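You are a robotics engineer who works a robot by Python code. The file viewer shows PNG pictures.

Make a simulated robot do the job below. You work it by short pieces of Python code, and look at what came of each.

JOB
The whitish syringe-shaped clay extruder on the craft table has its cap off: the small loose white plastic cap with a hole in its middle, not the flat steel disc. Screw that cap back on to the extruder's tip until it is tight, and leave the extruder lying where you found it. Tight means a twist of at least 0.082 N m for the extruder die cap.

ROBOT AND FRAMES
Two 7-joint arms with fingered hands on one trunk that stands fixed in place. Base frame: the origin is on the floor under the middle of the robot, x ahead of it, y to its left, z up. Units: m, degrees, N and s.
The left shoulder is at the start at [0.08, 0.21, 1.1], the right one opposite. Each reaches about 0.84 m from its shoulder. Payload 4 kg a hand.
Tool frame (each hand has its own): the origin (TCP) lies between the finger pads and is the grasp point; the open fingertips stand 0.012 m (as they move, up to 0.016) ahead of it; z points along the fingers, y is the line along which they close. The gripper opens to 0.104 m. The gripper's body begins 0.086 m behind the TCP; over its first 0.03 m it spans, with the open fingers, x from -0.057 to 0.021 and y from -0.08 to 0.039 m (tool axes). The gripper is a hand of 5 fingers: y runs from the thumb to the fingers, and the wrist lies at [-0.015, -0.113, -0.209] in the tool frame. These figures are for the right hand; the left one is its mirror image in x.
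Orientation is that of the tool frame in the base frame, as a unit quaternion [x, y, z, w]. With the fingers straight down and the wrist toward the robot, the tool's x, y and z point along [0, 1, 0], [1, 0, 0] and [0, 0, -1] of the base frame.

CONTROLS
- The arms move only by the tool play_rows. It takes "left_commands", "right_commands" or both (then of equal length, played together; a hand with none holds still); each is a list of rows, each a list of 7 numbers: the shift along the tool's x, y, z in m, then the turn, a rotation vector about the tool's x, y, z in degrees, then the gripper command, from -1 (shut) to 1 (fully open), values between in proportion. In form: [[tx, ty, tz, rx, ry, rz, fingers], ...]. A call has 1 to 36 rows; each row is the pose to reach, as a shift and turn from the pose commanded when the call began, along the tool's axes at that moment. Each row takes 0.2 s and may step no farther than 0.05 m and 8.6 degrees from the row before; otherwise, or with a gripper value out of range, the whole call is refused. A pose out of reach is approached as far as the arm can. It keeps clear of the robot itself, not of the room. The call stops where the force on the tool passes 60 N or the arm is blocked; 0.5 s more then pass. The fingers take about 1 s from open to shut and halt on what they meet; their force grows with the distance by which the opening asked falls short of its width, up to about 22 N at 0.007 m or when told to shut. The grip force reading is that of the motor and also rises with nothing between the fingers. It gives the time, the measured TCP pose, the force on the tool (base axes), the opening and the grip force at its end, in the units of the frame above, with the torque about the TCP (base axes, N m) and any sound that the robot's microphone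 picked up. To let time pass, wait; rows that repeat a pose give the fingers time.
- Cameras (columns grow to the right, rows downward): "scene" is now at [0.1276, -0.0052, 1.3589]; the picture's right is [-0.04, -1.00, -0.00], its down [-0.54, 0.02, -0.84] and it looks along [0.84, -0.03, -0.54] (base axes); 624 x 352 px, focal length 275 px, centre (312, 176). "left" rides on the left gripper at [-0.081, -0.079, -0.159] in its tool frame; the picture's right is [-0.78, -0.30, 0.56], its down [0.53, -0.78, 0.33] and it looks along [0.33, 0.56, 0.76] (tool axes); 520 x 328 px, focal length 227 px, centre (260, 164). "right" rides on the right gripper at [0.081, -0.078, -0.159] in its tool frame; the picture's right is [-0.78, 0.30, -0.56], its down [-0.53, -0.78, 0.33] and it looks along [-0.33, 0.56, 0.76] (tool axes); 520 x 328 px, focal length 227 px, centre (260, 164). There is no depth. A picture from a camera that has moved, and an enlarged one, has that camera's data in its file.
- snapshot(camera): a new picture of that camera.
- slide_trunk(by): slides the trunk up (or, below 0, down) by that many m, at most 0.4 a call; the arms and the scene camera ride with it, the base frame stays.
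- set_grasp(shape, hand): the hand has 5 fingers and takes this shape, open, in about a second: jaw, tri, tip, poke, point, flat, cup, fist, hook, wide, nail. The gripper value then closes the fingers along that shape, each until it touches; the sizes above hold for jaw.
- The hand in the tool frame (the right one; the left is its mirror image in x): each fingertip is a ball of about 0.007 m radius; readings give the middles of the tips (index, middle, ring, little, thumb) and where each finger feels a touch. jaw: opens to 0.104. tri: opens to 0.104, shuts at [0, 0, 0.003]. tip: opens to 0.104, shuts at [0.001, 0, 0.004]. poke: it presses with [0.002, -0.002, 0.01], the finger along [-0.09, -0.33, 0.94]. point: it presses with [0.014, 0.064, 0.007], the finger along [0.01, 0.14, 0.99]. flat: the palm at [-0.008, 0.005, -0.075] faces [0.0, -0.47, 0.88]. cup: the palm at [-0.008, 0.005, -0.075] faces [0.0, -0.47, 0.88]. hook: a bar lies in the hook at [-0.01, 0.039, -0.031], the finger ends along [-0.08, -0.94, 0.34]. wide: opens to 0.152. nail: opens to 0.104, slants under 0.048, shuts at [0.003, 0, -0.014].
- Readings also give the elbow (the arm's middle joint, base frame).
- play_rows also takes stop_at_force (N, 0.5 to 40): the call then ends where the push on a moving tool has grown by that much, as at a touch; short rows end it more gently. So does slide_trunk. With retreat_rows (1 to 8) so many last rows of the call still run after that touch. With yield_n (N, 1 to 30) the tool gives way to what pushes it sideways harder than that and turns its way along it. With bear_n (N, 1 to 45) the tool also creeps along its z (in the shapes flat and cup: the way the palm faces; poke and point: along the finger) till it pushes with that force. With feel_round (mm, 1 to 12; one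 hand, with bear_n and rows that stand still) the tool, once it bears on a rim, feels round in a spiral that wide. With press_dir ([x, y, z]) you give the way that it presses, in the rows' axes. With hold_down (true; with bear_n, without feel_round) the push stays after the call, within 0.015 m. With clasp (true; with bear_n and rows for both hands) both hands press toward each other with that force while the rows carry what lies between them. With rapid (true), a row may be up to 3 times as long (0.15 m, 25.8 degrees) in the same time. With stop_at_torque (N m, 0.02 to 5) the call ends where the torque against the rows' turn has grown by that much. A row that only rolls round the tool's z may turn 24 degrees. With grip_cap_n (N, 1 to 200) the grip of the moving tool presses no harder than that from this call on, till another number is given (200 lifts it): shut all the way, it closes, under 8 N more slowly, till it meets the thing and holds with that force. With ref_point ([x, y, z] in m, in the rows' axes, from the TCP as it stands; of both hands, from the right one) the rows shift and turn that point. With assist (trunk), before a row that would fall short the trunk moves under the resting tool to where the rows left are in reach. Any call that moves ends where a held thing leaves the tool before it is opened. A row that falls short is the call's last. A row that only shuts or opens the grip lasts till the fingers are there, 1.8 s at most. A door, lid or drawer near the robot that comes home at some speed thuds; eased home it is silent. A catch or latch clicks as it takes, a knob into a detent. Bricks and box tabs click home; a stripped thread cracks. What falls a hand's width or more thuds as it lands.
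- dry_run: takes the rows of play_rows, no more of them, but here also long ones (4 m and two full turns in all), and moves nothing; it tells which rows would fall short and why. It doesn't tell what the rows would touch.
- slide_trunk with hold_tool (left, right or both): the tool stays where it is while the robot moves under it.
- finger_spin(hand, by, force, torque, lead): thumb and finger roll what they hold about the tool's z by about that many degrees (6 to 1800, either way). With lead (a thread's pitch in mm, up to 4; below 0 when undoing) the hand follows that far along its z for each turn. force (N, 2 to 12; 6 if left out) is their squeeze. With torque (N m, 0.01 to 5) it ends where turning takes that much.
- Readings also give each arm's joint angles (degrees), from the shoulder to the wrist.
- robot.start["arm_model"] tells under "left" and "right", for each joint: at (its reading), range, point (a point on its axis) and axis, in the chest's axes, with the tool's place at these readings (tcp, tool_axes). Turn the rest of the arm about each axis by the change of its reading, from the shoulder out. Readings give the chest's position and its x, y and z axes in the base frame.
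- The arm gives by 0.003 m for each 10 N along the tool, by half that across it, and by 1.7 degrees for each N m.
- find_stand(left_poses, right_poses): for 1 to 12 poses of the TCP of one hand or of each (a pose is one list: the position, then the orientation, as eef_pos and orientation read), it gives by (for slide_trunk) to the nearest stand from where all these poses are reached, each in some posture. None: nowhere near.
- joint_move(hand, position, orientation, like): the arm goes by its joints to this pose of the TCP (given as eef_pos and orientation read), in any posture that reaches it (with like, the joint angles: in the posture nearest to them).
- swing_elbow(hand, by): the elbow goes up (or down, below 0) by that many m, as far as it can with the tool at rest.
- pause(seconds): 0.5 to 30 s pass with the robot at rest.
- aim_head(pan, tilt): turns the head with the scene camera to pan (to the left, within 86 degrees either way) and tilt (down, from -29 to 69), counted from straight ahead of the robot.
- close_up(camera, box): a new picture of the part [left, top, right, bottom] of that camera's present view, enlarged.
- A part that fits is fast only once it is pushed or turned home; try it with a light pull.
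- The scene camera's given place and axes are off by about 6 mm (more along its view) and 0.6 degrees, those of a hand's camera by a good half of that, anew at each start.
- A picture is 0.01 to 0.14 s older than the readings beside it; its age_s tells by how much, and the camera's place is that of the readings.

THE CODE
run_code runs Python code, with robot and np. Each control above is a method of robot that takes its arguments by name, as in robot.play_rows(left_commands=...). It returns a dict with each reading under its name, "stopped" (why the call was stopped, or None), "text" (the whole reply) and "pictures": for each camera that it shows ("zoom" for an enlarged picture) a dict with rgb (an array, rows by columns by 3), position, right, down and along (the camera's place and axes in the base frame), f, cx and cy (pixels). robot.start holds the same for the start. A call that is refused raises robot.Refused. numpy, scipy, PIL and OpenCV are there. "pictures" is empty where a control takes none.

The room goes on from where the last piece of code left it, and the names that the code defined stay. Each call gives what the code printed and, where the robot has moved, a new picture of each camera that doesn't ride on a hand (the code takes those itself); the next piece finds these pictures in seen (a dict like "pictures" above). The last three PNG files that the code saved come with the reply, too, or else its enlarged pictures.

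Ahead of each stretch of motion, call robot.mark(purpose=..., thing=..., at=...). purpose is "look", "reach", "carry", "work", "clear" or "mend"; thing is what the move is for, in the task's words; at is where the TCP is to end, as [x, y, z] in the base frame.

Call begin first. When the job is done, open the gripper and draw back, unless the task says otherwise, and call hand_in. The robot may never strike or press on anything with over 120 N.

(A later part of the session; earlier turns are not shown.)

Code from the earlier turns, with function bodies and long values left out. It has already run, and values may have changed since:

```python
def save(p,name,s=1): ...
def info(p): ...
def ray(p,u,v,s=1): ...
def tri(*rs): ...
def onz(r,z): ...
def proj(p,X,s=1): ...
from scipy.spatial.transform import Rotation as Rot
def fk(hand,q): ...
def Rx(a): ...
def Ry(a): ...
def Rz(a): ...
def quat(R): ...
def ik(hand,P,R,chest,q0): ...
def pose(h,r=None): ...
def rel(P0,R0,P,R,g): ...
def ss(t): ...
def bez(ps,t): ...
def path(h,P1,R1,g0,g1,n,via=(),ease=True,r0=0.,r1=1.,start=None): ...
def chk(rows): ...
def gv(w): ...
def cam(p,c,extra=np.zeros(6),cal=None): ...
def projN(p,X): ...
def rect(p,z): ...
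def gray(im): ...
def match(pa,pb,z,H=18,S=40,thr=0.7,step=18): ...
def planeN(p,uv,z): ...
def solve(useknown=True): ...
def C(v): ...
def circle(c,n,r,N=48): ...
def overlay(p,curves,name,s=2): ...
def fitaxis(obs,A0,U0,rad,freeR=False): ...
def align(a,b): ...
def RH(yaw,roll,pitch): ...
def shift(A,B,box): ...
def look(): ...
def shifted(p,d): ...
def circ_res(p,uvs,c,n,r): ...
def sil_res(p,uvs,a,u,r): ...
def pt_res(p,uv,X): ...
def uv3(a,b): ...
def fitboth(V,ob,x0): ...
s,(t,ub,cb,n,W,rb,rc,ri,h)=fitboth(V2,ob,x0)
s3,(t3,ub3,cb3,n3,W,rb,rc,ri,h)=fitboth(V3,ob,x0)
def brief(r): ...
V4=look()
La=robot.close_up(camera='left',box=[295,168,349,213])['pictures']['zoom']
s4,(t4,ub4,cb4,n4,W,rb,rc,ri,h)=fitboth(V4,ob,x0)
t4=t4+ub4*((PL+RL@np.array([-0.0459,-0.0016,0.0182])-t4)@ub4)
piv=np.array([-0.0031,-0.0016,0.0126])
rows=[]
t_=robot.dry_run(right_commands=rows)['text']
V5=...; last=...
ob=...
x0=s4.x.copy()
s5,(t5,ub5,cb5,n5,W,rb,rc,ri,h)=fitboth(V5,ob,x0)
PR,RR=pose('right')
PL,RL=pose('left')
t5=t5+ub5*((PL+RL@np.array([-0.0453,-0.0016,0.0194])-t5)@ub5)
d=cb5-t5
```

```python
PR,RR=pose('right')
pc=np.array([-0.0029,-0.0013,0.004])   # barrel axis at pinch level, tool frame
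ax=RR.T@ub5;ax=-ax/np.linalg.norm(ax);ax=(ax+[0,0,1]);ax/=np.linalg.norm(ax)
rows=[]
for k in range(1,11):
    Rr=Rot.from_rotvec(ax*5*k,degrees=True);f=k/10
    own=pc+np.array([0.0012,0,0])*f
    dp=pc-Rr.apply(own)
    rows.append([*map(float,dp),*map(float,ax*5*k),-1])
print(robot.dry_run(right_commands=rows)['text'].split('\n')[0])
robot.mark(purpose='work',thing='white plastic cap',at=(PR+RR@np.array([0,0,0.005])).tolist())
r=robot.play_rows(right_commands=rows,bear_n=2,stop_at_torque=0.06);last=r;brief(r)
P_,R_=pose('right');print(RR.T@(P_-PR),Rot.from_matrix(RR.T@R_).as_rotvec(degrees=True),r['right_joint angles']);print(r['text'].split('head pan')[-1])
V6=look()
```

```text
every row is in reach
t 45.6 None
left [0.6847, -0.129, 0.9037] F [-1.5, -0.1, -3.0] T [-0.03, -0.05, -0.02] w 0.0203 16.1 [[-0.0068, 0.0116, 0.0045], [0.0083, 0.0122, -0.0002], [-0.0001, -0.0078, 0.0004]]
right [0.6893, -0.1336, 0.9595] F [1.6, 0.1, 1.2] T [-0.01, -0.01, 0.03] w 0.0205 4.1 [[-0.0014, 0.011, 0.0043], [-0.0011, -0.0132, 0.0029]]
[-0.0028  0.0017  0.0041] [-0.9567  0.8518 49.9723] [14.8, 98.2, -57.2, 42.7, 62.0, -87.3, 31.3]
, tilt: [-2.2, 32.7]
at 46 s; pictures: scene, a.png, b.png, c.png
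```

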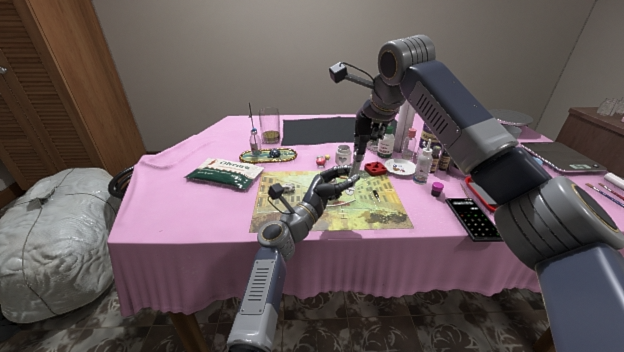

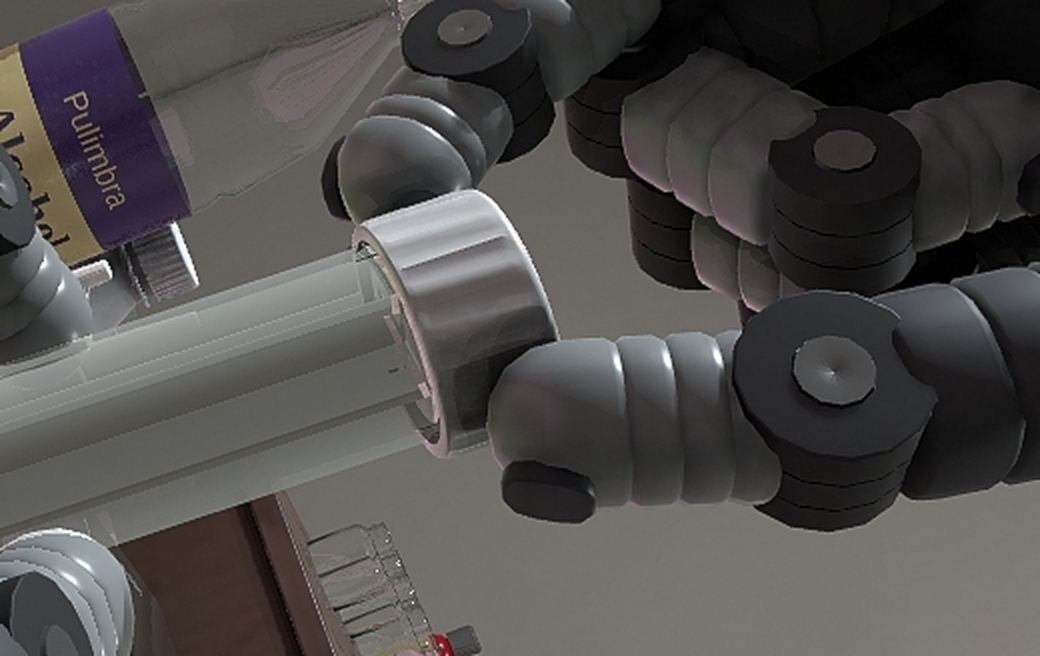

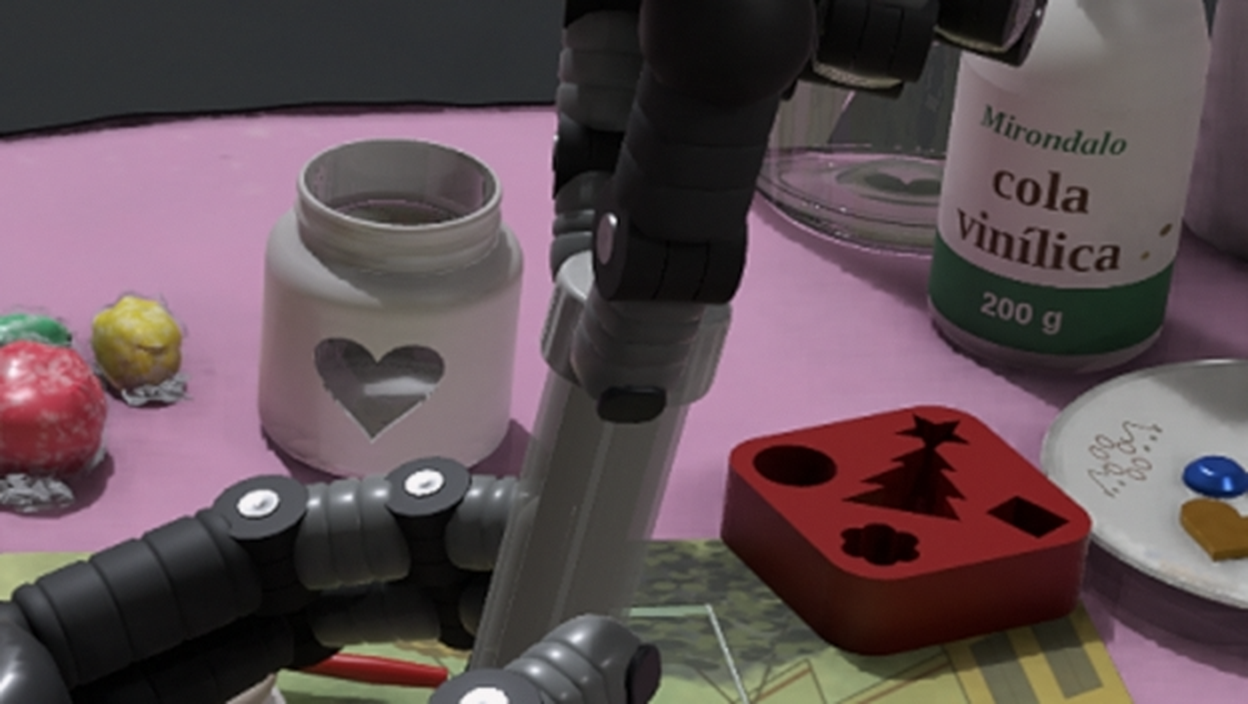

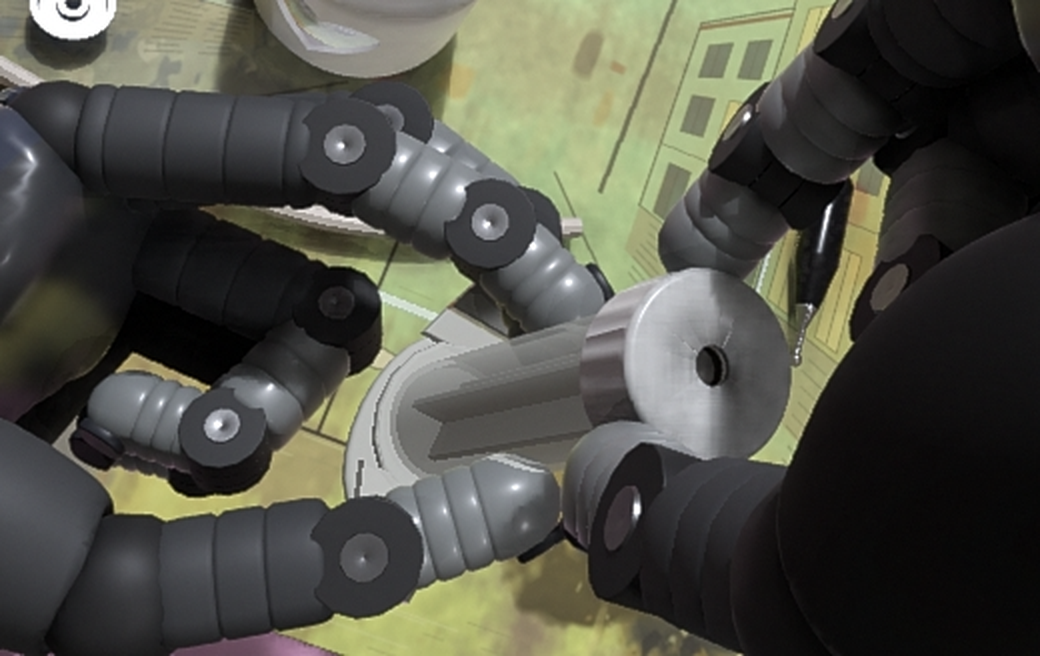

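```python
ob=[(0,'bsil',[(120,321),(250,278),(345,249),(130,541),(300,483),(410,445)]),
    (0,'cbot',[(353,240),(366,226),(397,268),(430,345),(449,420),(443,457)]),(0,'csil',[(400,211),(450,195),(470,452)]),
    (1,'bsil',[(543,380),(512,500),(476,650),(688,415),(666,490),(636,590)]),(1,'csil',[(549,310),(720,365),(726,335)]),(1,'cbot',[(543,350),(560,375),(700,400)]),
    (2,'hole',(712,365)),(2,'bsil',[(480,346),(560,324),(520,451),(560,442)]),(2,'cbot',[(582,375),(590,325),(586,412)])]
x0=s5.x.copy();x0[8:10]=ub5[:2];x0[5:8]=t5-ub5*0.007
s6,(t6,ub6,cb6,n6,W,rb,rc,ri,h)=fitboth(V6,ob,x0)
PR,RR=pose('right');PL,RL=pose('left')
t6=t6+ub6*((PL+RL@np.array([-0.045,-0.0015,0.020])-t6)@ub6)
print(s6.fun.round(1));print(t6,ub6,cb6,n6,s6.x[10:])
d=cb6-t6;print('gap',d@ub6,'lateral',d-(d@ub6)*ub6,'angle',np.degrees(np.arccos(n6@ub6)))
print('cap in tool',RR.T@(cb6-PR),RR.T@n6,'barrel in left',RL.T@ub6,RL.T@(t6-PL),'tool z',RR[:,2])
print('barrel in right tool',RR.T@(t6-PR),RR.T@ub6)
print(last['left_fingertips'],last['right_fingertips'])
for p,nm in zip(W,'abc'):overlay(p,[circle(t6,ub6,rb),circle(cb6,n6,rc),circle(cb6,n6,ri),circle(cb6+n6*h,n6,rc),circle(t6-0.03*ub6,ub6,rb)],nm+'.png')
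```

```text
[  0.7   0.9  -0.5   2.    0.7  -0.4   1.    0.1   0.5   0.4  -0.9  -1.
   0.   -0.5   0.4   1.5   1.9  -0.3   2.8   1.5  -0.8   1.9   1.9  -0.4
   1.2  -0.2  -0.    0.6  -0.1  -3.1  -3.3 -17.4 -21.4   2.5  -0.4  -0.4
   0.   -1.7   0.8  -0.9   1.    0.6   0.   -1.1]
[ 0.6853 -0.135   0.9526] [ 0.0234 -0.1468  0.9889] [ 0.6851 -0.1344  0.945 ] [ 0.0401 -0.1563  0.9869] [ 0.     -0.0052  0.0061 -0.0073  0.0104  0.0125  0.0108  0.0128]
gap -0.007610827563088277 lateral [-0.     -0.0005 -0.0001] angle 1.11157576165181
cap in tool [-0.0035 -0.0025  0.0145] [ 0.005  -0.0619 -0.9981] barrel in left [-0.9014 -0.0432  0.4308] [-0.0449 -0.0025  0.02  ] tool z [-0.1012  0.1663 -0.9809]
barrel in right tool [-0.0029 -0.0031  0.0069] [ 0.0131 -0.0795 -0.9967]
[[-0.0069, 0.0172, 0.0026], [0.0087, 0.0166, 0.0013], [0.026, -0.0056, -0.0651], [0.0369, -0.0054, -0.0718], [0.0009, -0.0129, 0.0017]] [[0.0004, 0.0161, 0.004], [-0.0082, -0.0028, -0.0558], [-0.0252, -0.0055, -0.0635], [-0.0372, -0.007, -0.0682], [-0.0004, -0.0193, 0.003]]
at 46 s; pictures: a.png, b.png, c.png
```

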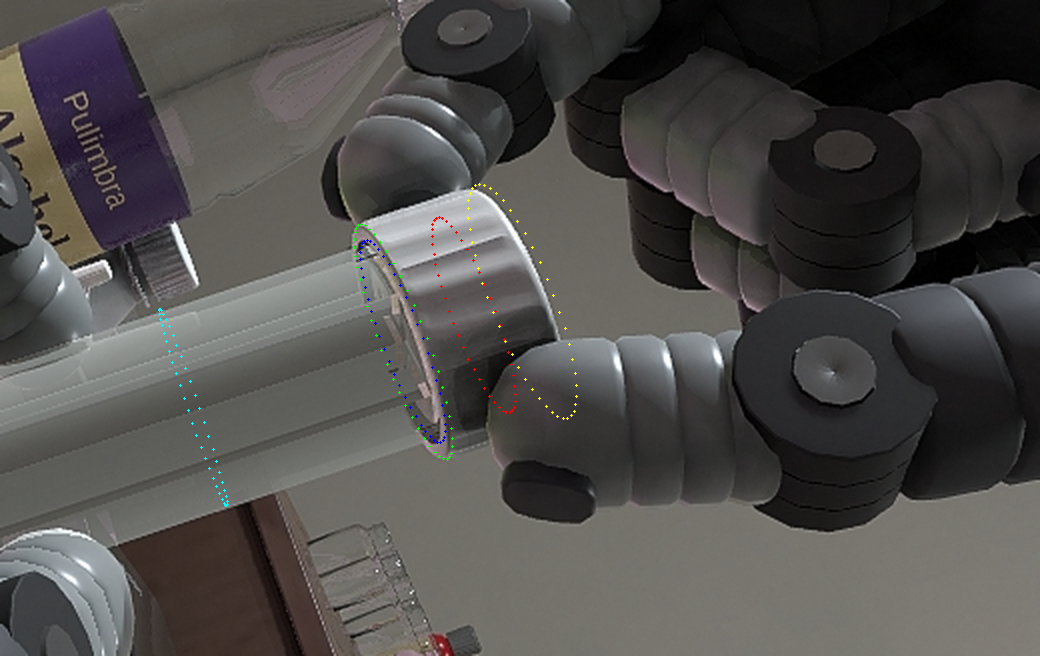

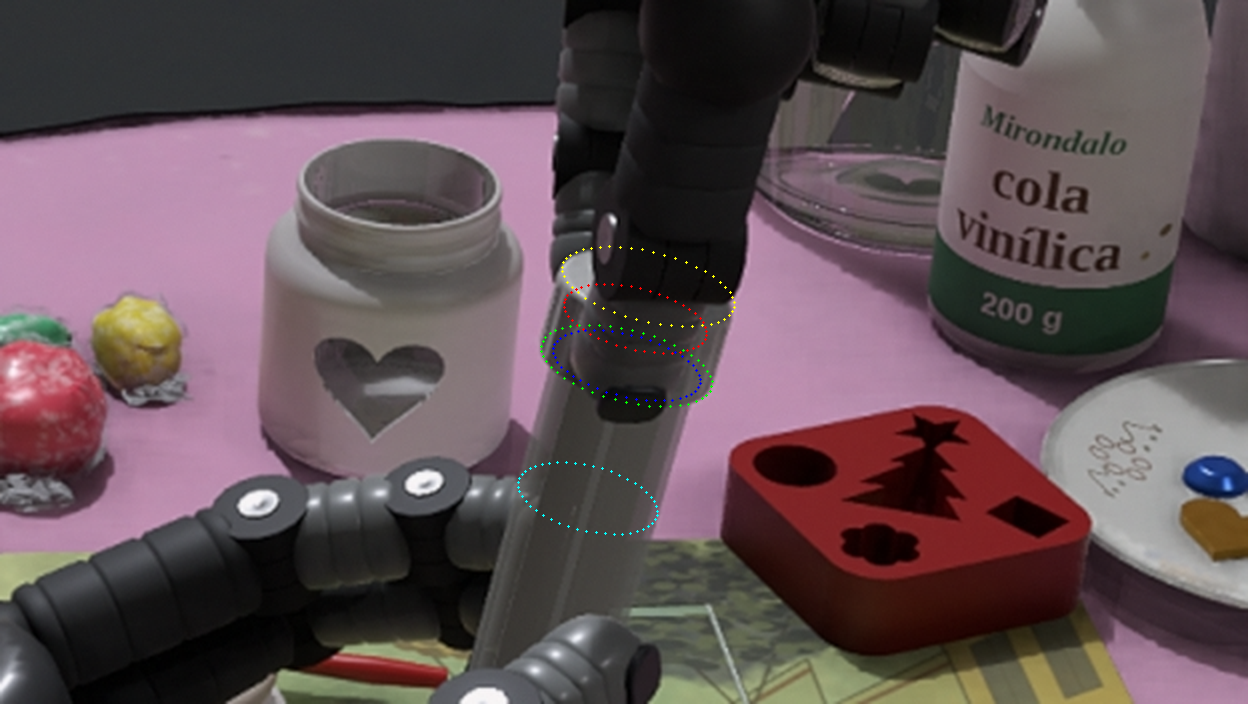

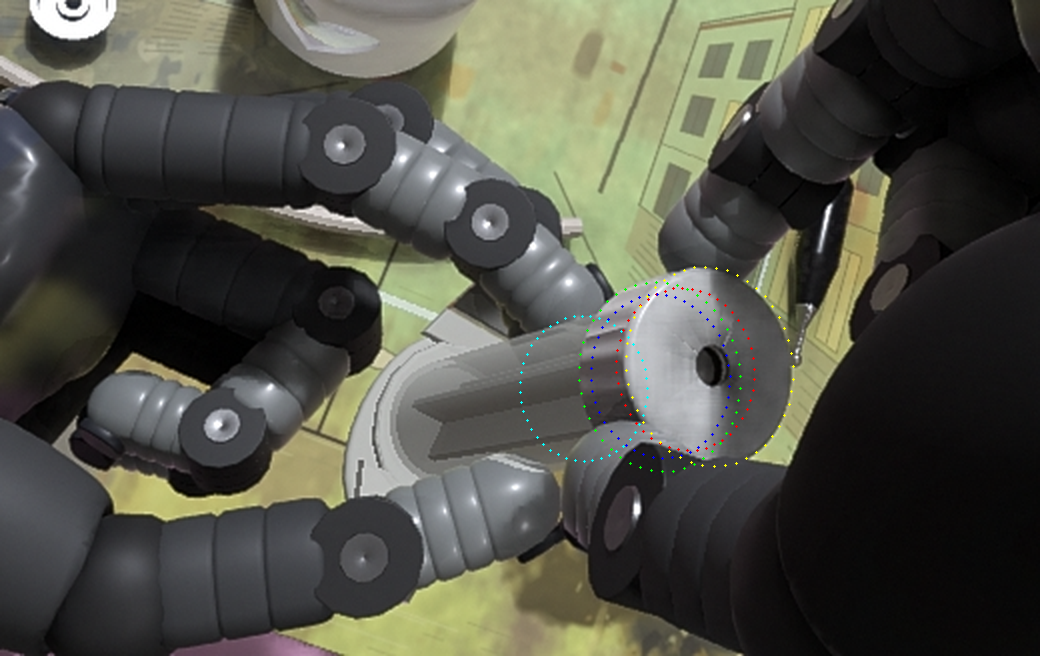

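```python
robot.mark(purpose='work',thing='white plastic cap',at=(PR+RR@np.array([-0.0028,0,0])).tolist())
rows=[[0,0,0,0,0,0,gv(0.029)],[-0.0014,0,0,-1.5,0,0,gv(0.029)],[-0.0028,0,0,-3,0,0,gv(0.029)]]
r=robot.play_rows(right_commands=rows);last=r;brief(r)
P_,R_=pose('right');print(RR.T@(P_-PR),Rot.from_matrix(RR.T@R_).as_rotvec(degrees=True),r['right_fingertips'],r['left_fingertips'])
V7=look()
```

```text
t 47.3 None
left [0.6851, -0.1291, 0.904] F [0.6, 0.5, 0.1] T [0.03, 0.0, -0.03] w 0.0203 16.1 [[-0.0072, 0.0124, 0.0042], [0.0076, 0.011, 0.0], [-0.0011, -0.0078, 0.0011]]
right [0.6891, -0.1365, 0.9568] F [0.0, -0.5, 0.1] T [0.0, -0.03, 0.01] w 0.0271 0.1 []
[-0.0033  0.0003  0.0022] [-2.8379  0.0505 -0.065 ] [[-0.0009, 0.0231, 0.004], [-0.0088, -0.0044, -0.0478], [-0.025, -0.0047, -0.0571], [-0.0363, -0.0071, -0.0618], [0.0, -0.0229, 0.0026]] [[-0.0069, 0.0172, 0.0026], [0.0087, 0.0166, 0.0013], [0.026, -0.0056, -0.0651], [0.0369, -0.0054, -0.0718], [0.0009, -0.0129, 0.0017]]
at 47 s; pictures: scene, a.png, b.png, c.png
```

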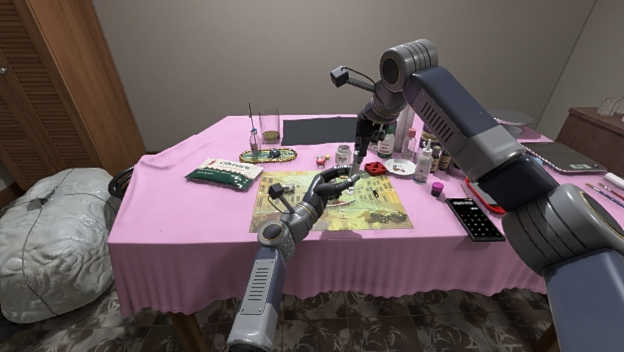

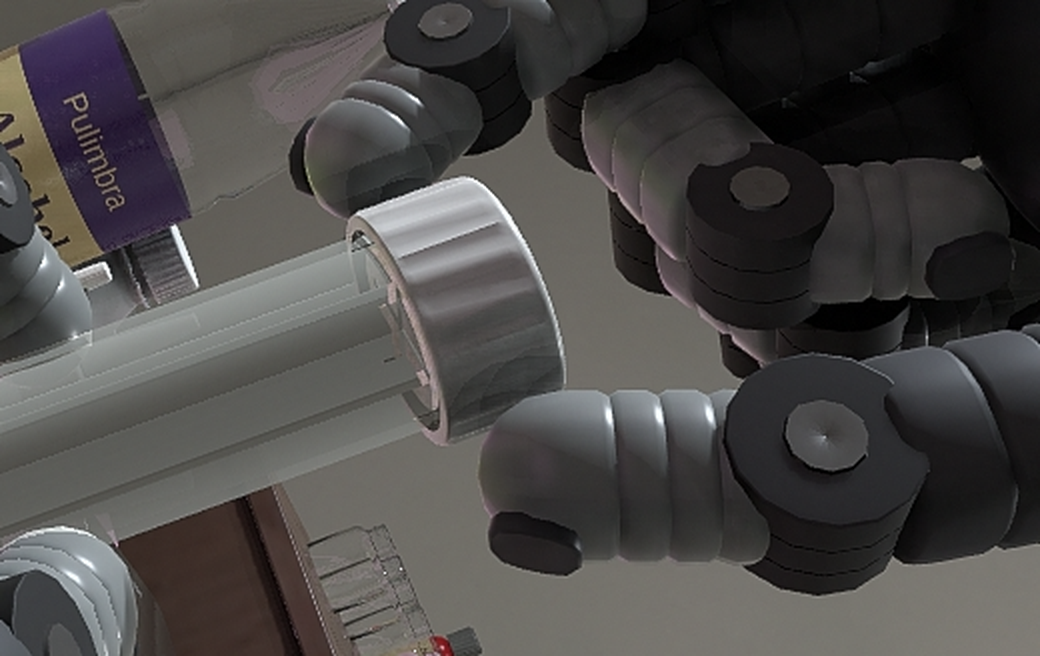

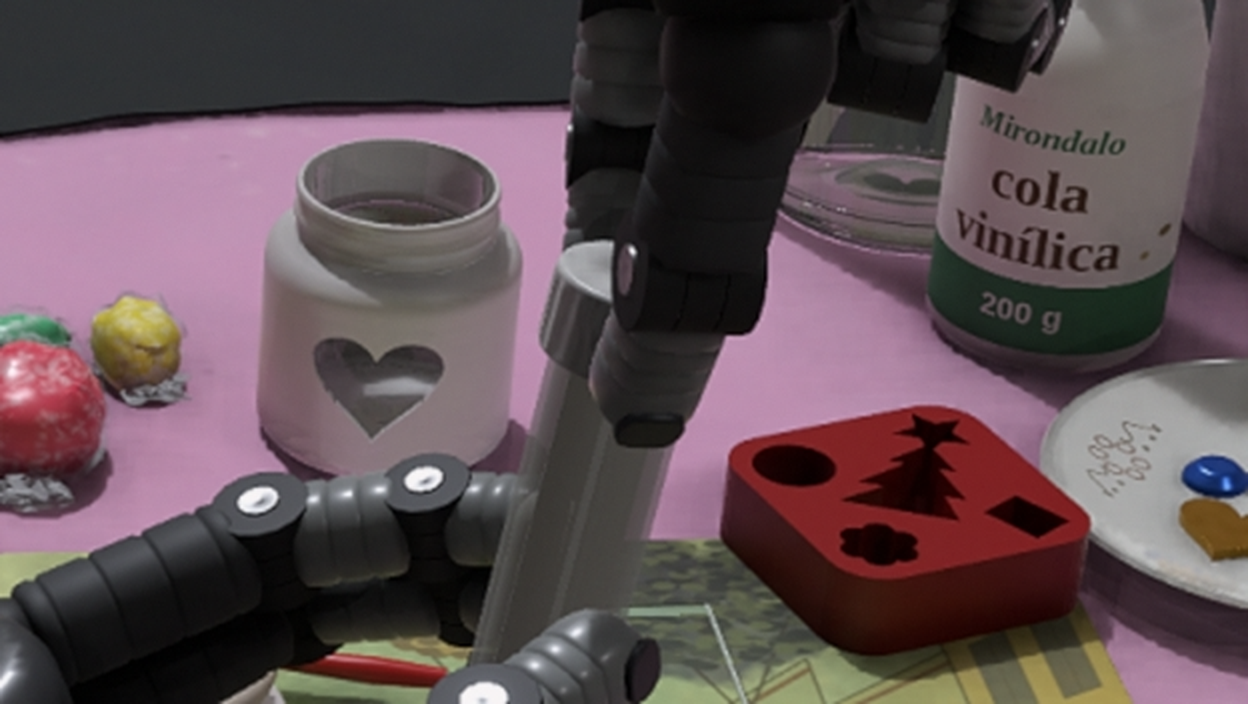

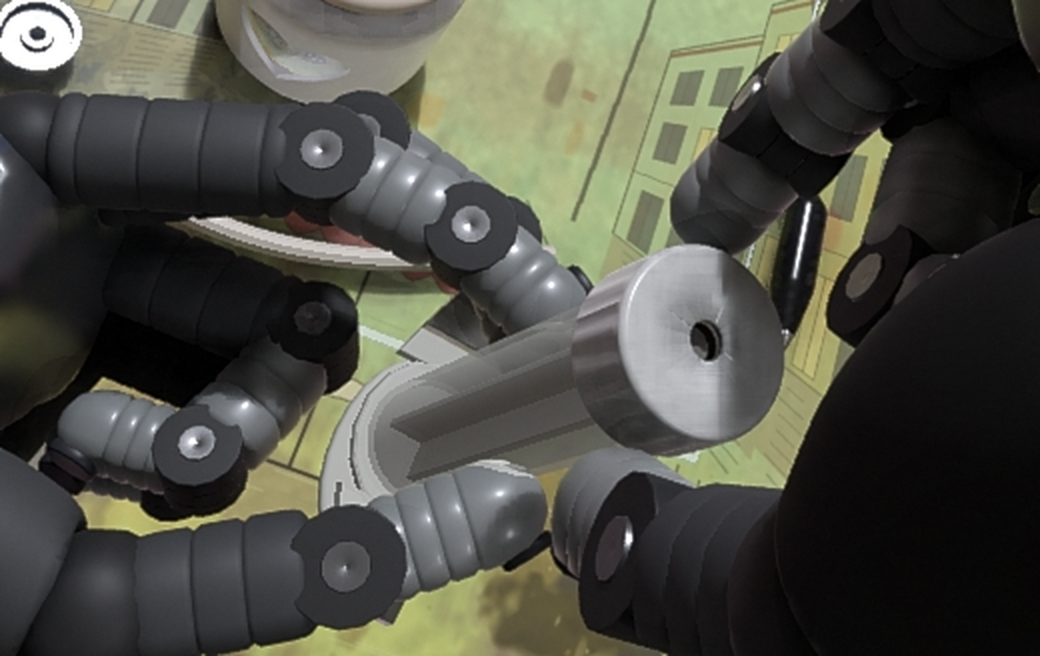

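```python
ob=[(0,'bsil',[(120,319),(250,272),(335,241),(130,538),(300,474),(410,433)]),
    (0,'cbot',[(346,232),(357,215),(392,255),(427,330),(449,410),(442,445)]),(0,'csil',[(395,198),(445,180),(470,438)]),
    (1,'bsil',[(543,370),(511,500),(475,650),(665,470),(636,590)]),(1,'csil',[(547,300)]),(1,'cbot',[(540,340),(560,364),(585,377)]),
    (2,'hole',(707,340)),(2,'bsil',[(480,349),(560,318),(540,471),(590,452)]),(2,'cbot',[(572,360),(583,310),(590,418),(630,447)])]
s7,(t7,ub7,cb7,n7,W,rb,rc,ri,h)=fitboth(V7,ob,s6.x.copy())
PR,RR=pose('right');PL,RL=pose('left')
t7=t7+ub7*((PL+RL@np.array([-0.045,-0.0015,0.020])-t7)@ub7)
print(s7.fun.round(1));print(t7,ub7,cb7,n7,s7.x[10:])
d=cb7-t7;print('gap',d@ub7,'lateral',d-(d@ub7)*ub7,'angle',np.degrees(np.arccos(n7@ub7)))
print('cap in tool',RR.T@(cb7-PR),RR.T@n7,'barrel in left',RL.T@ub7,RL.T@(t7-PL),'tool z',RR[:,2])
print('top in tool',RR.T@(cb7+n7*h-PR))
o,dd=ray(V7[2],707,340,2);o=RR.T@(o-PR);dd=RR.T@dd
for z in(-0.004,-0.003,-0.002,-0.001):print(o+dd*(z-o[2])/dd[2])
```

```text
[ 0.1  0.   0.2  1.6  0.4 -0.2  0.5 -0.3  0.5  0.3 -0.4 -0.5  0.6  0.5
  0.9 -0.1  0.5  0.2 -0.3  1.8  0.8  0.9 -0.1 -0.1  0.3 -0.6  0.4 -4.1
 -0.4 -4.9  0.1  2.4 -2.5  1.   0.  -2.   1.3 -1.1  0.8  0.7  0.  -0.9]
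[ 0.6872 -0.1351  0.9528] [ 0.0592 -0.1456  0.9876] [ 0.6868 -0.1344  0.9453] [ 0.0727 -0.1613  0.9842] [ 0.     -0.0059  0.0106 -0.0091  0.0104  0.0125  0.0108  0.0129]
gap -0.007565781871157366 lateral [ 0.0001 -0.0005 -0.0001] angle 1.2043441630686125
cap in tool [ 0.     -0.0017  0.0118] [ 0.0036  0.0206 -0.9998] barrel in left [-0.9008 -0.0076  0.4342] [-0.0449 -0.0011  0.0202] tool z [-0.052   0.1632 -0.9852]
top in tool [ 0.0001 -0.0014 -0.0011]
[ 0.0001 -0.0002 -0.004 ]
[-0.0005  0.0003 -0.003 ]
[-0.001   0.0008 -0.002 ]
[-0.0015  0.0013 -0.001 ]
at 47 s; pictures: none, as the robot has not moved
```

```python
robot.mark(purpose='work',thing='white plastic cap',at=(PR+RR@np.array([0,0,0.002])).tolist())
r=robot.finger_spin(hand='right',by=240,force=5,torque=0.045,lead=2.5);last=r;brief(r);print(r['text'].split('head pan')[-1])
print(r['right_fingertips'],r['left_fingertips'])
V8=look()
```

```text
t 64.0 None
left [0.685, -0.1292, 0.9041] F [-0.37, -0.21, -0.1] T [0.0, -0.01, 0.0] w 0.0205 16.2 [[-0.0084, 0.0131, 0.0039], [0.0085, 0.0121, -0.0004], [-0.0012, -0.0085, 0.0008]]
right [0.6894, -0.1366, 0.9573] F [0.28, 0.44, -0.06] T [0.04, 0.0, 0.0] w 0.022 0.1 []
, tilt: [-2.2, 32.7]
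fingers rolled: 242.0
strokes: 7
[[0.0072, 0.0202, 0.0034], [-0.0086, -0.0039, -0.0458], [-0.0249, -0.0062, -0.0549], [-0.0357, -0.0073, -0.0614], [-0.0072, -0.0212, 0.0038]] [[-0.0085, 0.0164, 0.0039], [0.0087, 0.0166, 0.0013], [0.026, -0.0056, -0.0651], [0.0369, -0.0054, -0.0718], [0.0007, -0.013, 0.0003]]
at 64 s; pictures: scene, a.png, b.png, c.png
```

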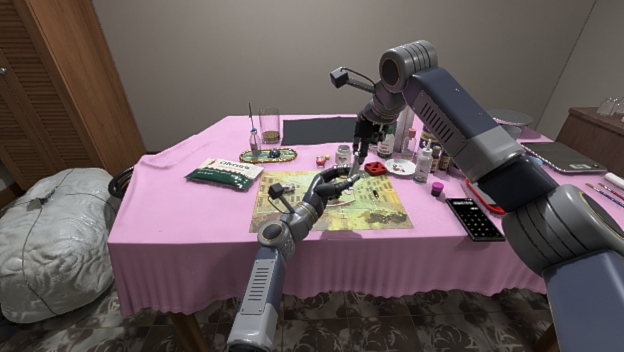

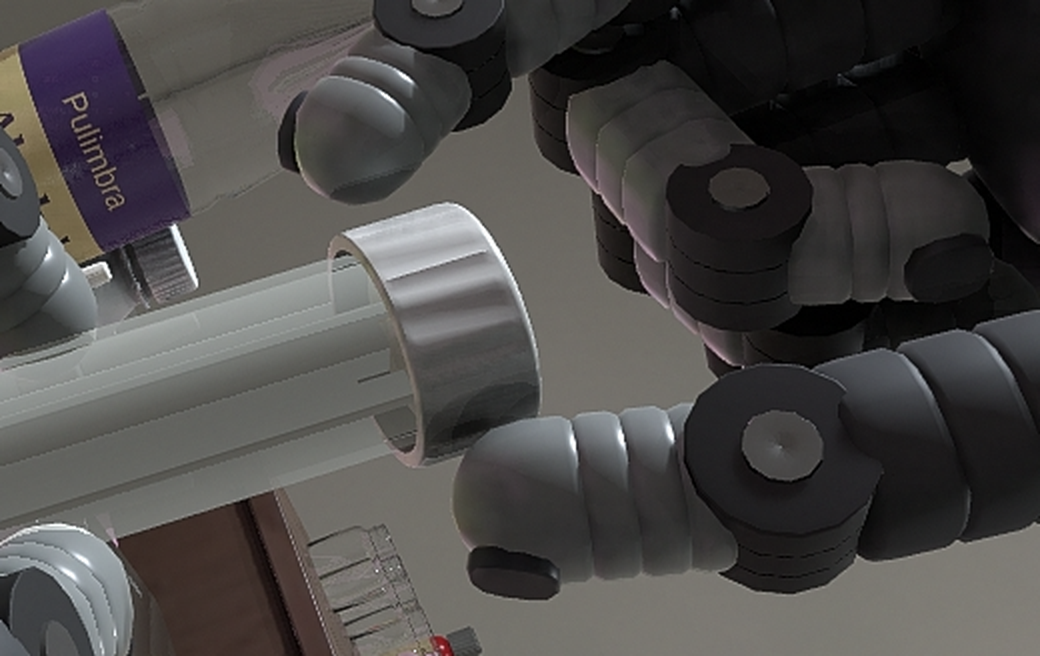

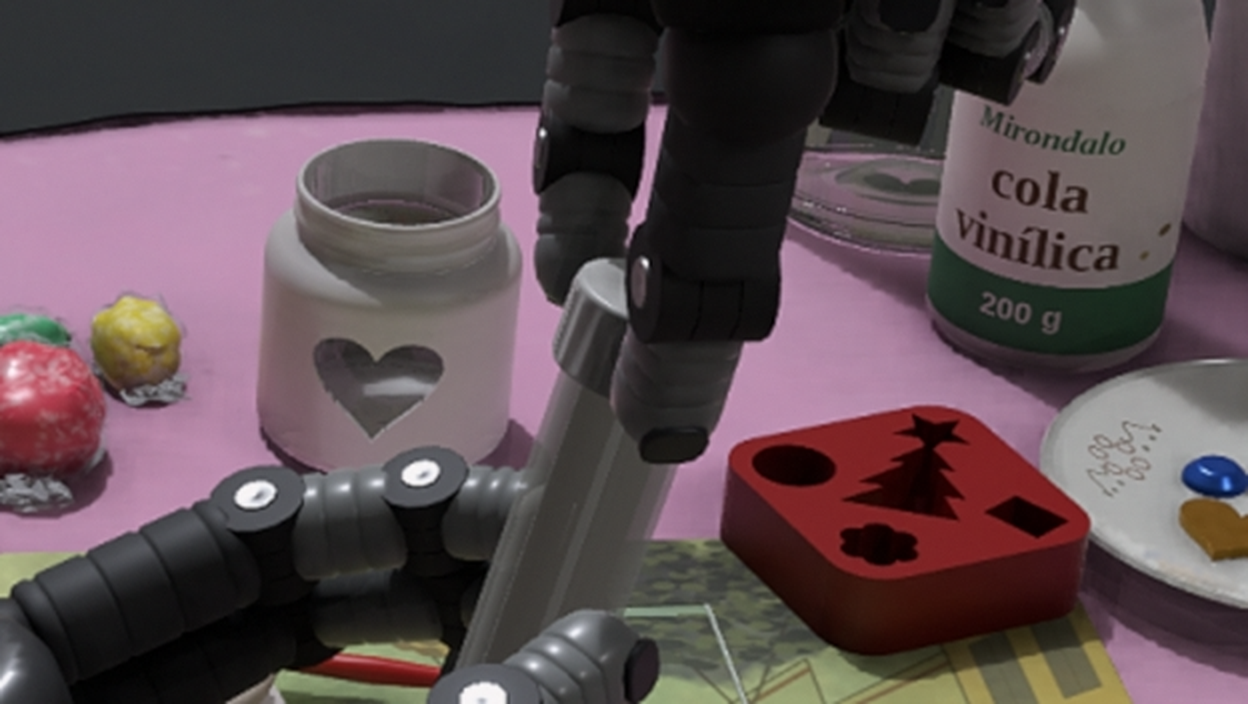

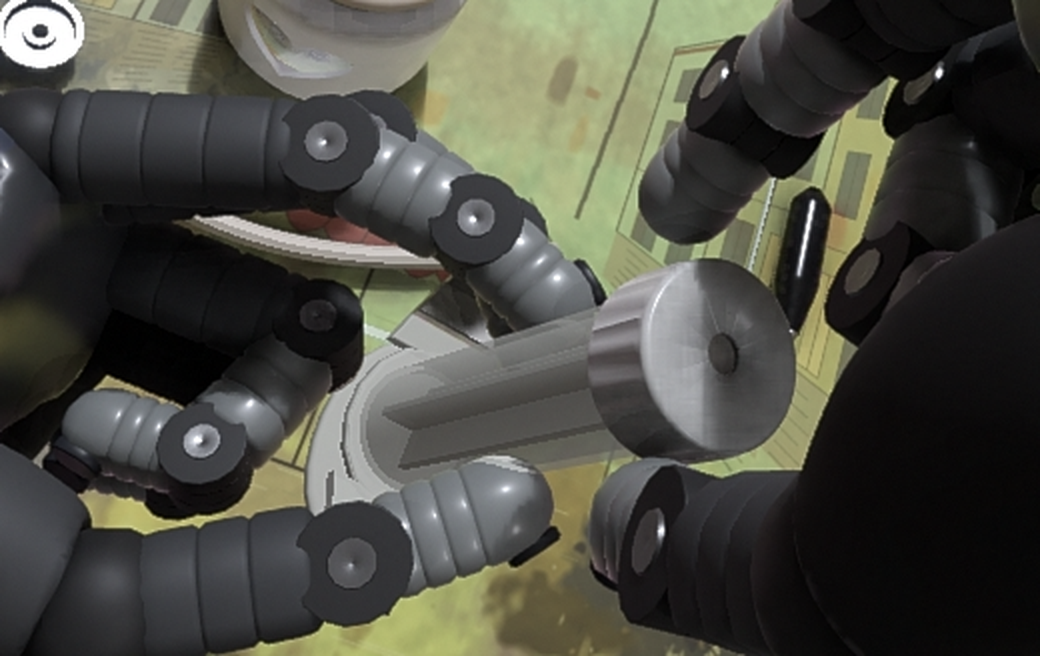

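```python
ob=[(0,'bsil',[(120,321),(250,283),(320,262),(130,537),(300,483),(380,458)]),
    (0,'cbot',[(328,250),(340,233),(377,275),(408,345),(425,425),(415,467)]),(0,'csil',[(380,219),(425,205),(440,461)]),
    (1,'bsil',[(553,385),(506,520),(462,650),(668,490),(636,590)]),(1,'csil',[(566,310)]),(1,'cbot',[(554,350),(575,379),(600,394)]),
    (2,'hole',(724,354)),(2,'bsil',[(520,329),(580,311),(560,466),(610,454)]),(2,'cbot',[(589,365),(598,312),(603,420),(640,454)])]
s8,(t8,ub8,cb8,n8,W,rb,rc,ri,h)=fitboth(V8,ob,s7.x.copy())
PR,RR=pose('right');PL,RL=pose('left')
c7=t7-ub7*0.049
t8=t8+ub8*((c7+ub8*0.049-t8)@ub8)
print(s8.fun.round(1));print(t8,ub8,cb8,n8,s8.x[10:])
d=cb8-t8;print('gap',d@ub8,'lateral',d-(d@ub8)*ub8,'angle',np.degrees(np.arccos(n8@ub8)))
uL=RL.T@ub8;tL=RL.T@(t8-PL)
print('cap in tool',RR.T@(cb8-PR),RR.T@n8,'barrel in left',uL,tL,tL-uL*tL[0]/uL[0],'tool z',RR[:,2])
print('top in tool',RR.T@(cb8+n8*h-PR),RR.T@ub8)
for p,nm in zip(W,'abc'):overlay(p,[circle(t8,ub8,rb),circle(cb8,n8,rc),circle(cb8,n8,ri),circle(cb8+n8*h,n8,rc),circle(t8-0.03*ub8,ub8,rb)],nm+'.png')
```

```text
[ 0.4 -0.3 -0.4  0.8  0.  -0.1  0.2 -0.3 -0.3  0.7 -0.2 -0.5  0.6  0.9
  0.6 -0.1  0.6  0.1 -0.4  3.4  0.5  0.4 -0.  -0.1  0.3 -2.3  0.3 -0.2
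  0.1 -3.1  1.4  0.1 -1.   0.4 -0.3 -1.6  0.7 -0.7  1.2  1.2  0.  -1.2]
[ 0.687  -0.1388  0.9522] [ 0.0487 -0.2277  0.9725] [ 0.6873 -0.1374  0.9426] [ 0.0542 -0.2334  0.9709] [-0.001  -0.0048  0.0059 -0.0057  0.0104  0.0126  0.0108  0.0128]
gap -0.009638720777093499 lateral [ 0.0007 -0.0008 -0.0002] angle 0.4635664474379024
cap in tool [-0.0033 -0.0011  0.0145] [-0.0726  0.0077 -0.9973] barrel in left [-0.8621 -0.0278  0.506 ] [-0.0431 -0.0015  0.0234] [ 0.     -0.0001 -0.0019] tool z [-0.0534  0.1618 -0.9854]
top in tool [-0.0042 -0.001   0.0017] [-0.0672  0.0017 -0.9977]
at 64 s; pictures: a.png, b.png, c.png
```

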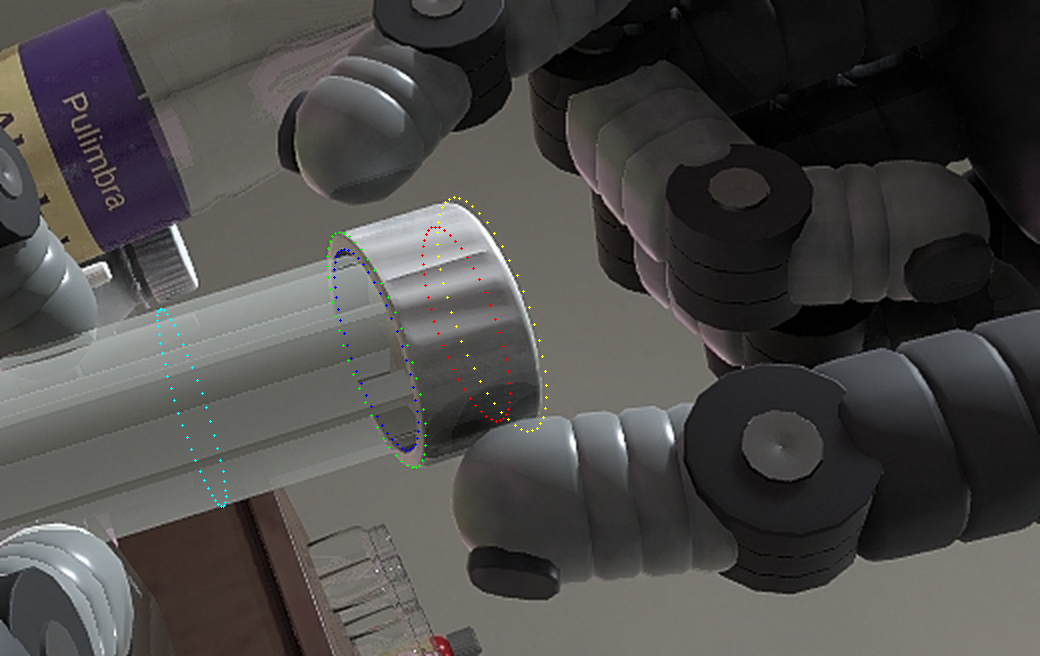

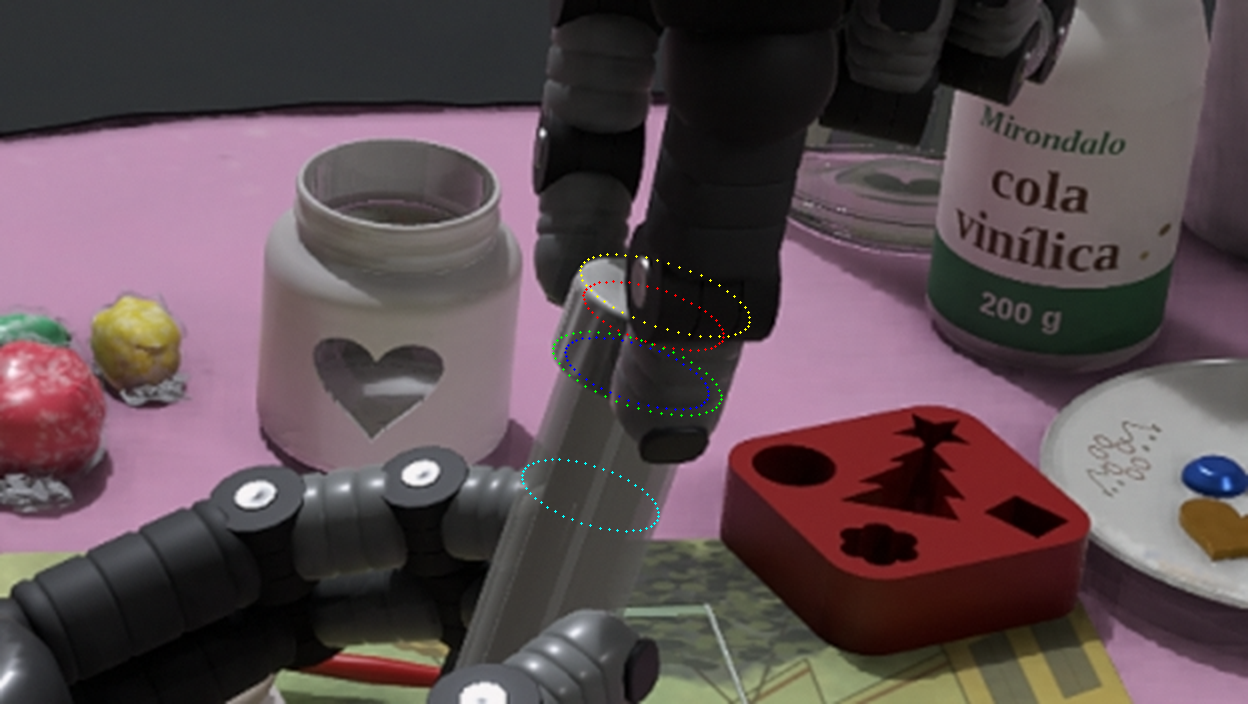

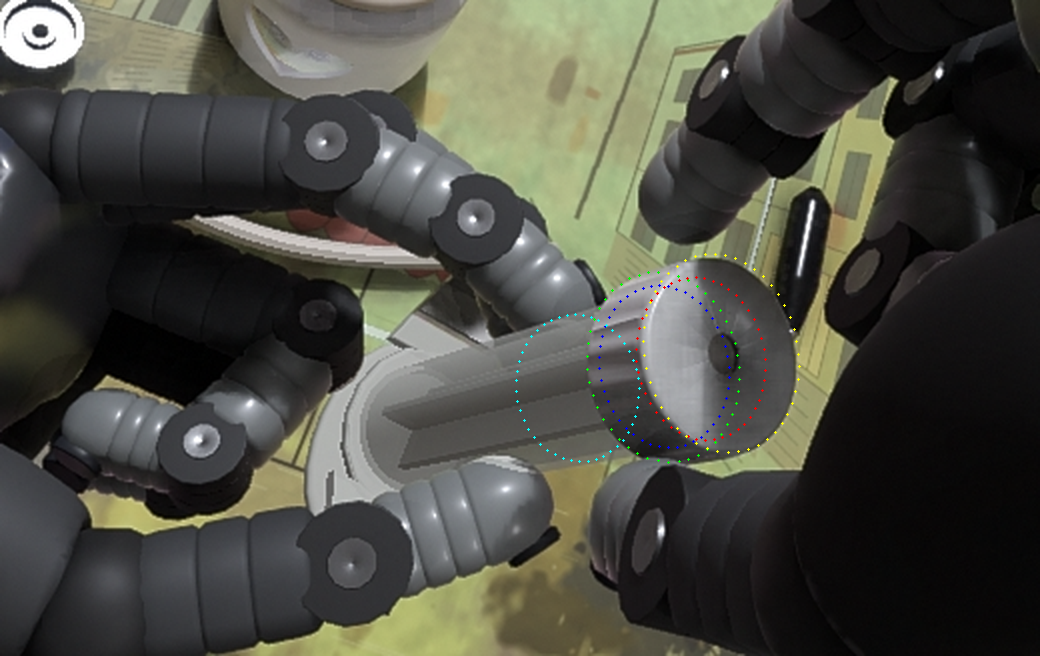

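```python
Rn=RR@Rz(-28)
cc=cb8+n8*0.008
Pn=cc-Rn@np.array([0,-0.0012,0.0038])
print(RR.T@(Pn-PR))
rows=[[0,0,0,0,0,0,gv(0.034)]]+path('right',Pn,Rn,gv(0.034),gv(0.032),5)
print(chk(rows),robot.dry_run(right_commands=rows)['text'].split('\n')[0])
robot.mark(purpose='mend',thing='white plastic cap',at=Pn.tolist())
r=robot.play_rows(right_commands=rows);last=r;brief(r)
P_,R_=pose('right');print(R_.T@(cc-P_),r['right_fingertips'],r['left_fingertips'])
V9=look()
```

```text
[-0.0033  0.0001  0.0027]
(np.float64(0.0011), np.float64(6.94)) every row is in reach
t 65.8 None
left [0.6849, -0.1292, 0.9041] F [-0.1, -0.5, -0.1] T [0.02, -0.04, 0.04] w 0.0205 15.9 [[-0.0076, 0.0123, 0.0047], [0.0079, 0.0121, 0.0003], [-0.0004, -0.008, 0.001]]
right [0.6879, -0.1388, 0.9529] F [0.4, 1.1, -0.1] T [0.01, 0.02, 0.0] w 0.0314 0.0 []
[-0.0008 -0.0004  0.0025] [[0.0004, 0.0233, 0.0043], [-0.0086, -0.0039, -0.0458], [-0.0251, -0.0064, -0.0556], [-0.0362, -0.0078, -0.062], [-0.0004, -0.0237, 0.0033]] [[-0.0085, 0.0164, 0.0039], [0.0087, 0.0166, 0.0013], [0.026, -0.0056, -0.0651], [0.0369, -0.0054, -0.0718], [0.0007, -0.013, 0.0003]]
at 66 s; pictures: scene, a.png, b.png, c.png
```

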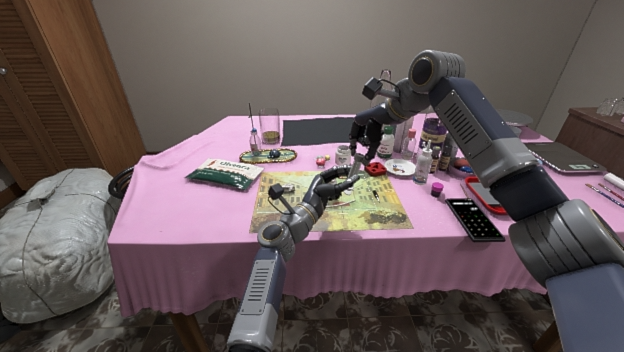

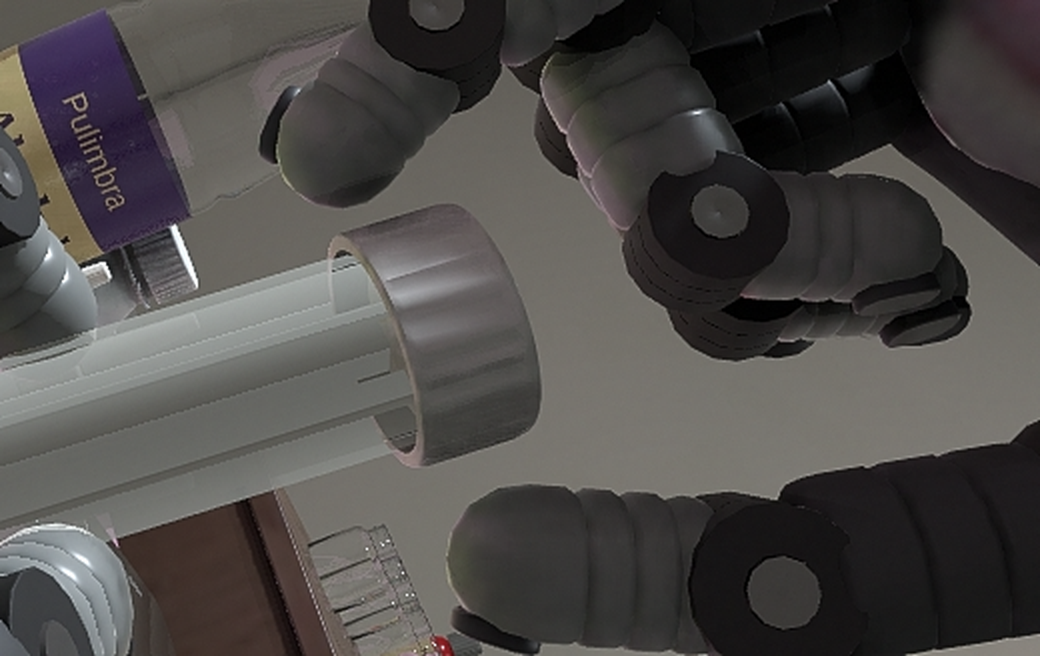

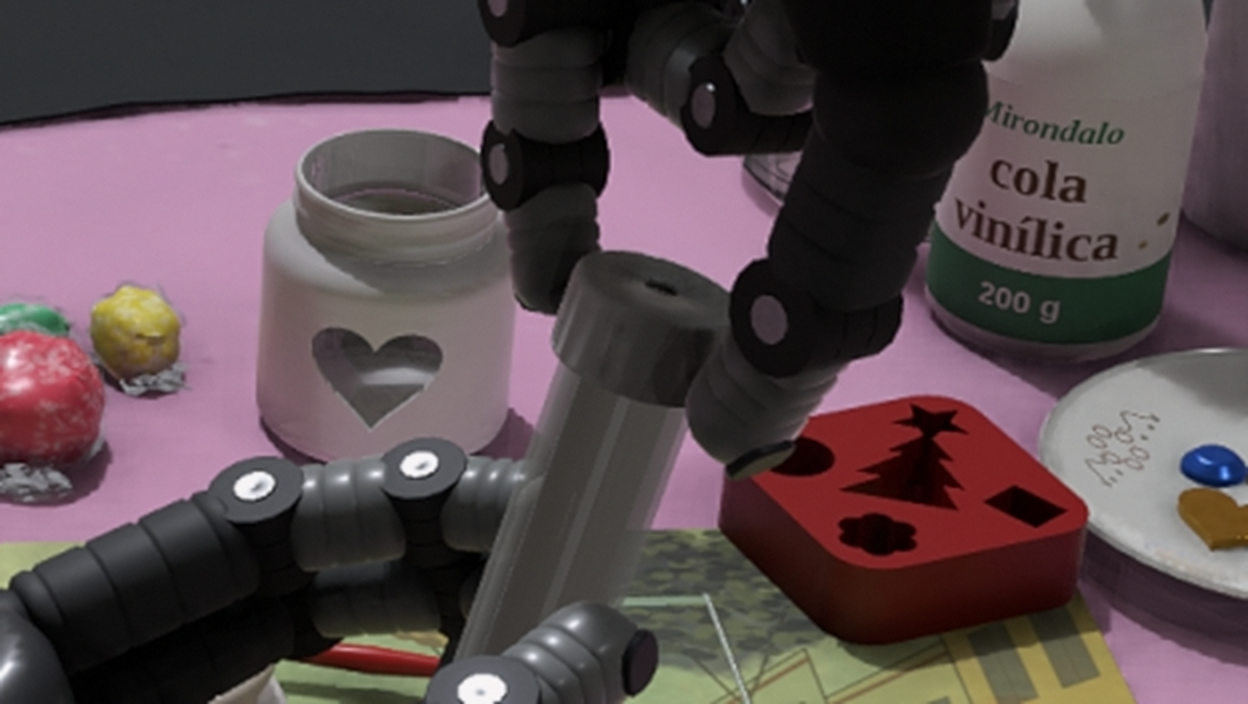

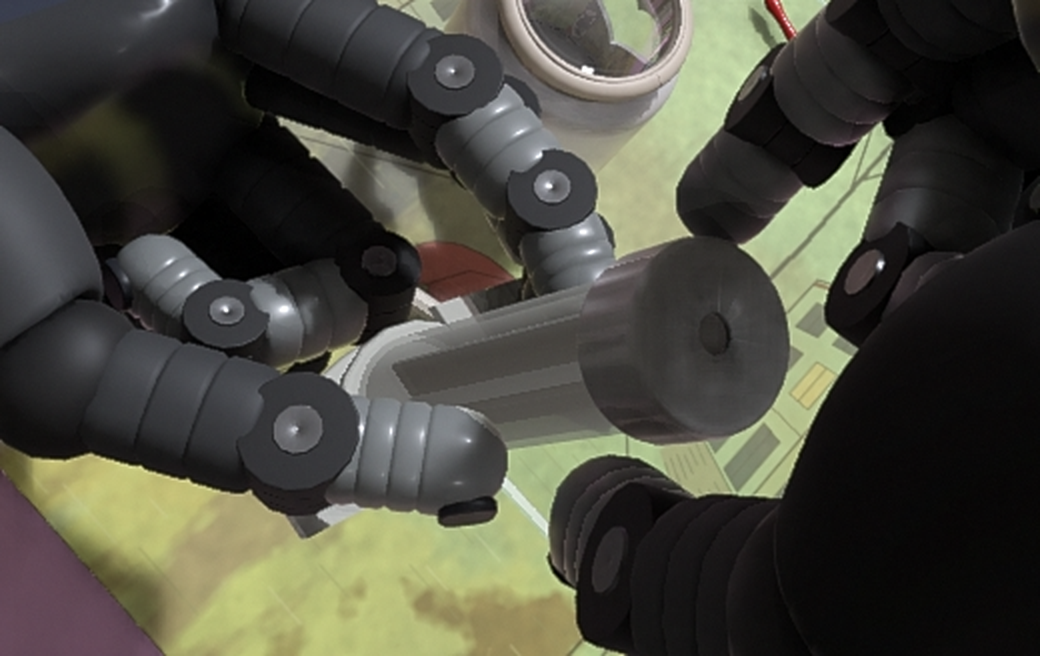

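```python
d=[-0.0006,0.0012,-0.0005,0,0,0]
r=robot.play_rows(right_commands=[d+[gv(0.028)],d+[-1],d+[-1]],grip_cap_n=10);last=r;brief(r)
P_,R_=pose('right');print(R_.T@(cc-P_),r['right_fingertips'],r['left_fingertips'])
V10=look()
```

```text
t 67.2 None
left [0.6851, -0.1292, 0.904] F [-0.13, 0.29, -0.1] T [-0.01, 0.04, 0.01] w 0.0205 16.1 [[-0.008, 0.0128, 0.0041], [0.0073, 0.0128, 0.0002], [-0.0012, -0.0077, 0.0005]]
right [0.6909, -0.1393, 0.9525] F [-0.62, -0.35, -0.31] T [0.02, 0.01, -0.02] w 0.0232 9.8 [[0.001, 0.0122, 0.0039], [-0.0002, -0.0129, 0.0013]]
[ 0.0009 -0.003   0.0023] [[-0.0008, 0.0174, 0.0045], [-0.0082, -0.0035, -0.0536], [-0.0247, -0.0071, -0.0606], [-0.0354, -0.0089, -0.0669], [0.0011, -0.0179, 0.0023]] [[-0.0085, 0.0164, 0.0039], [0.0087, 0.0166, 0.0013], [0.026, -0.0056, -0.0651], [0.0369, -0.0054, -0.0718], [0.0007, -0.013, 0.0003]]
at 67 s; pictures: scene, a.png, b.png, c.png
```

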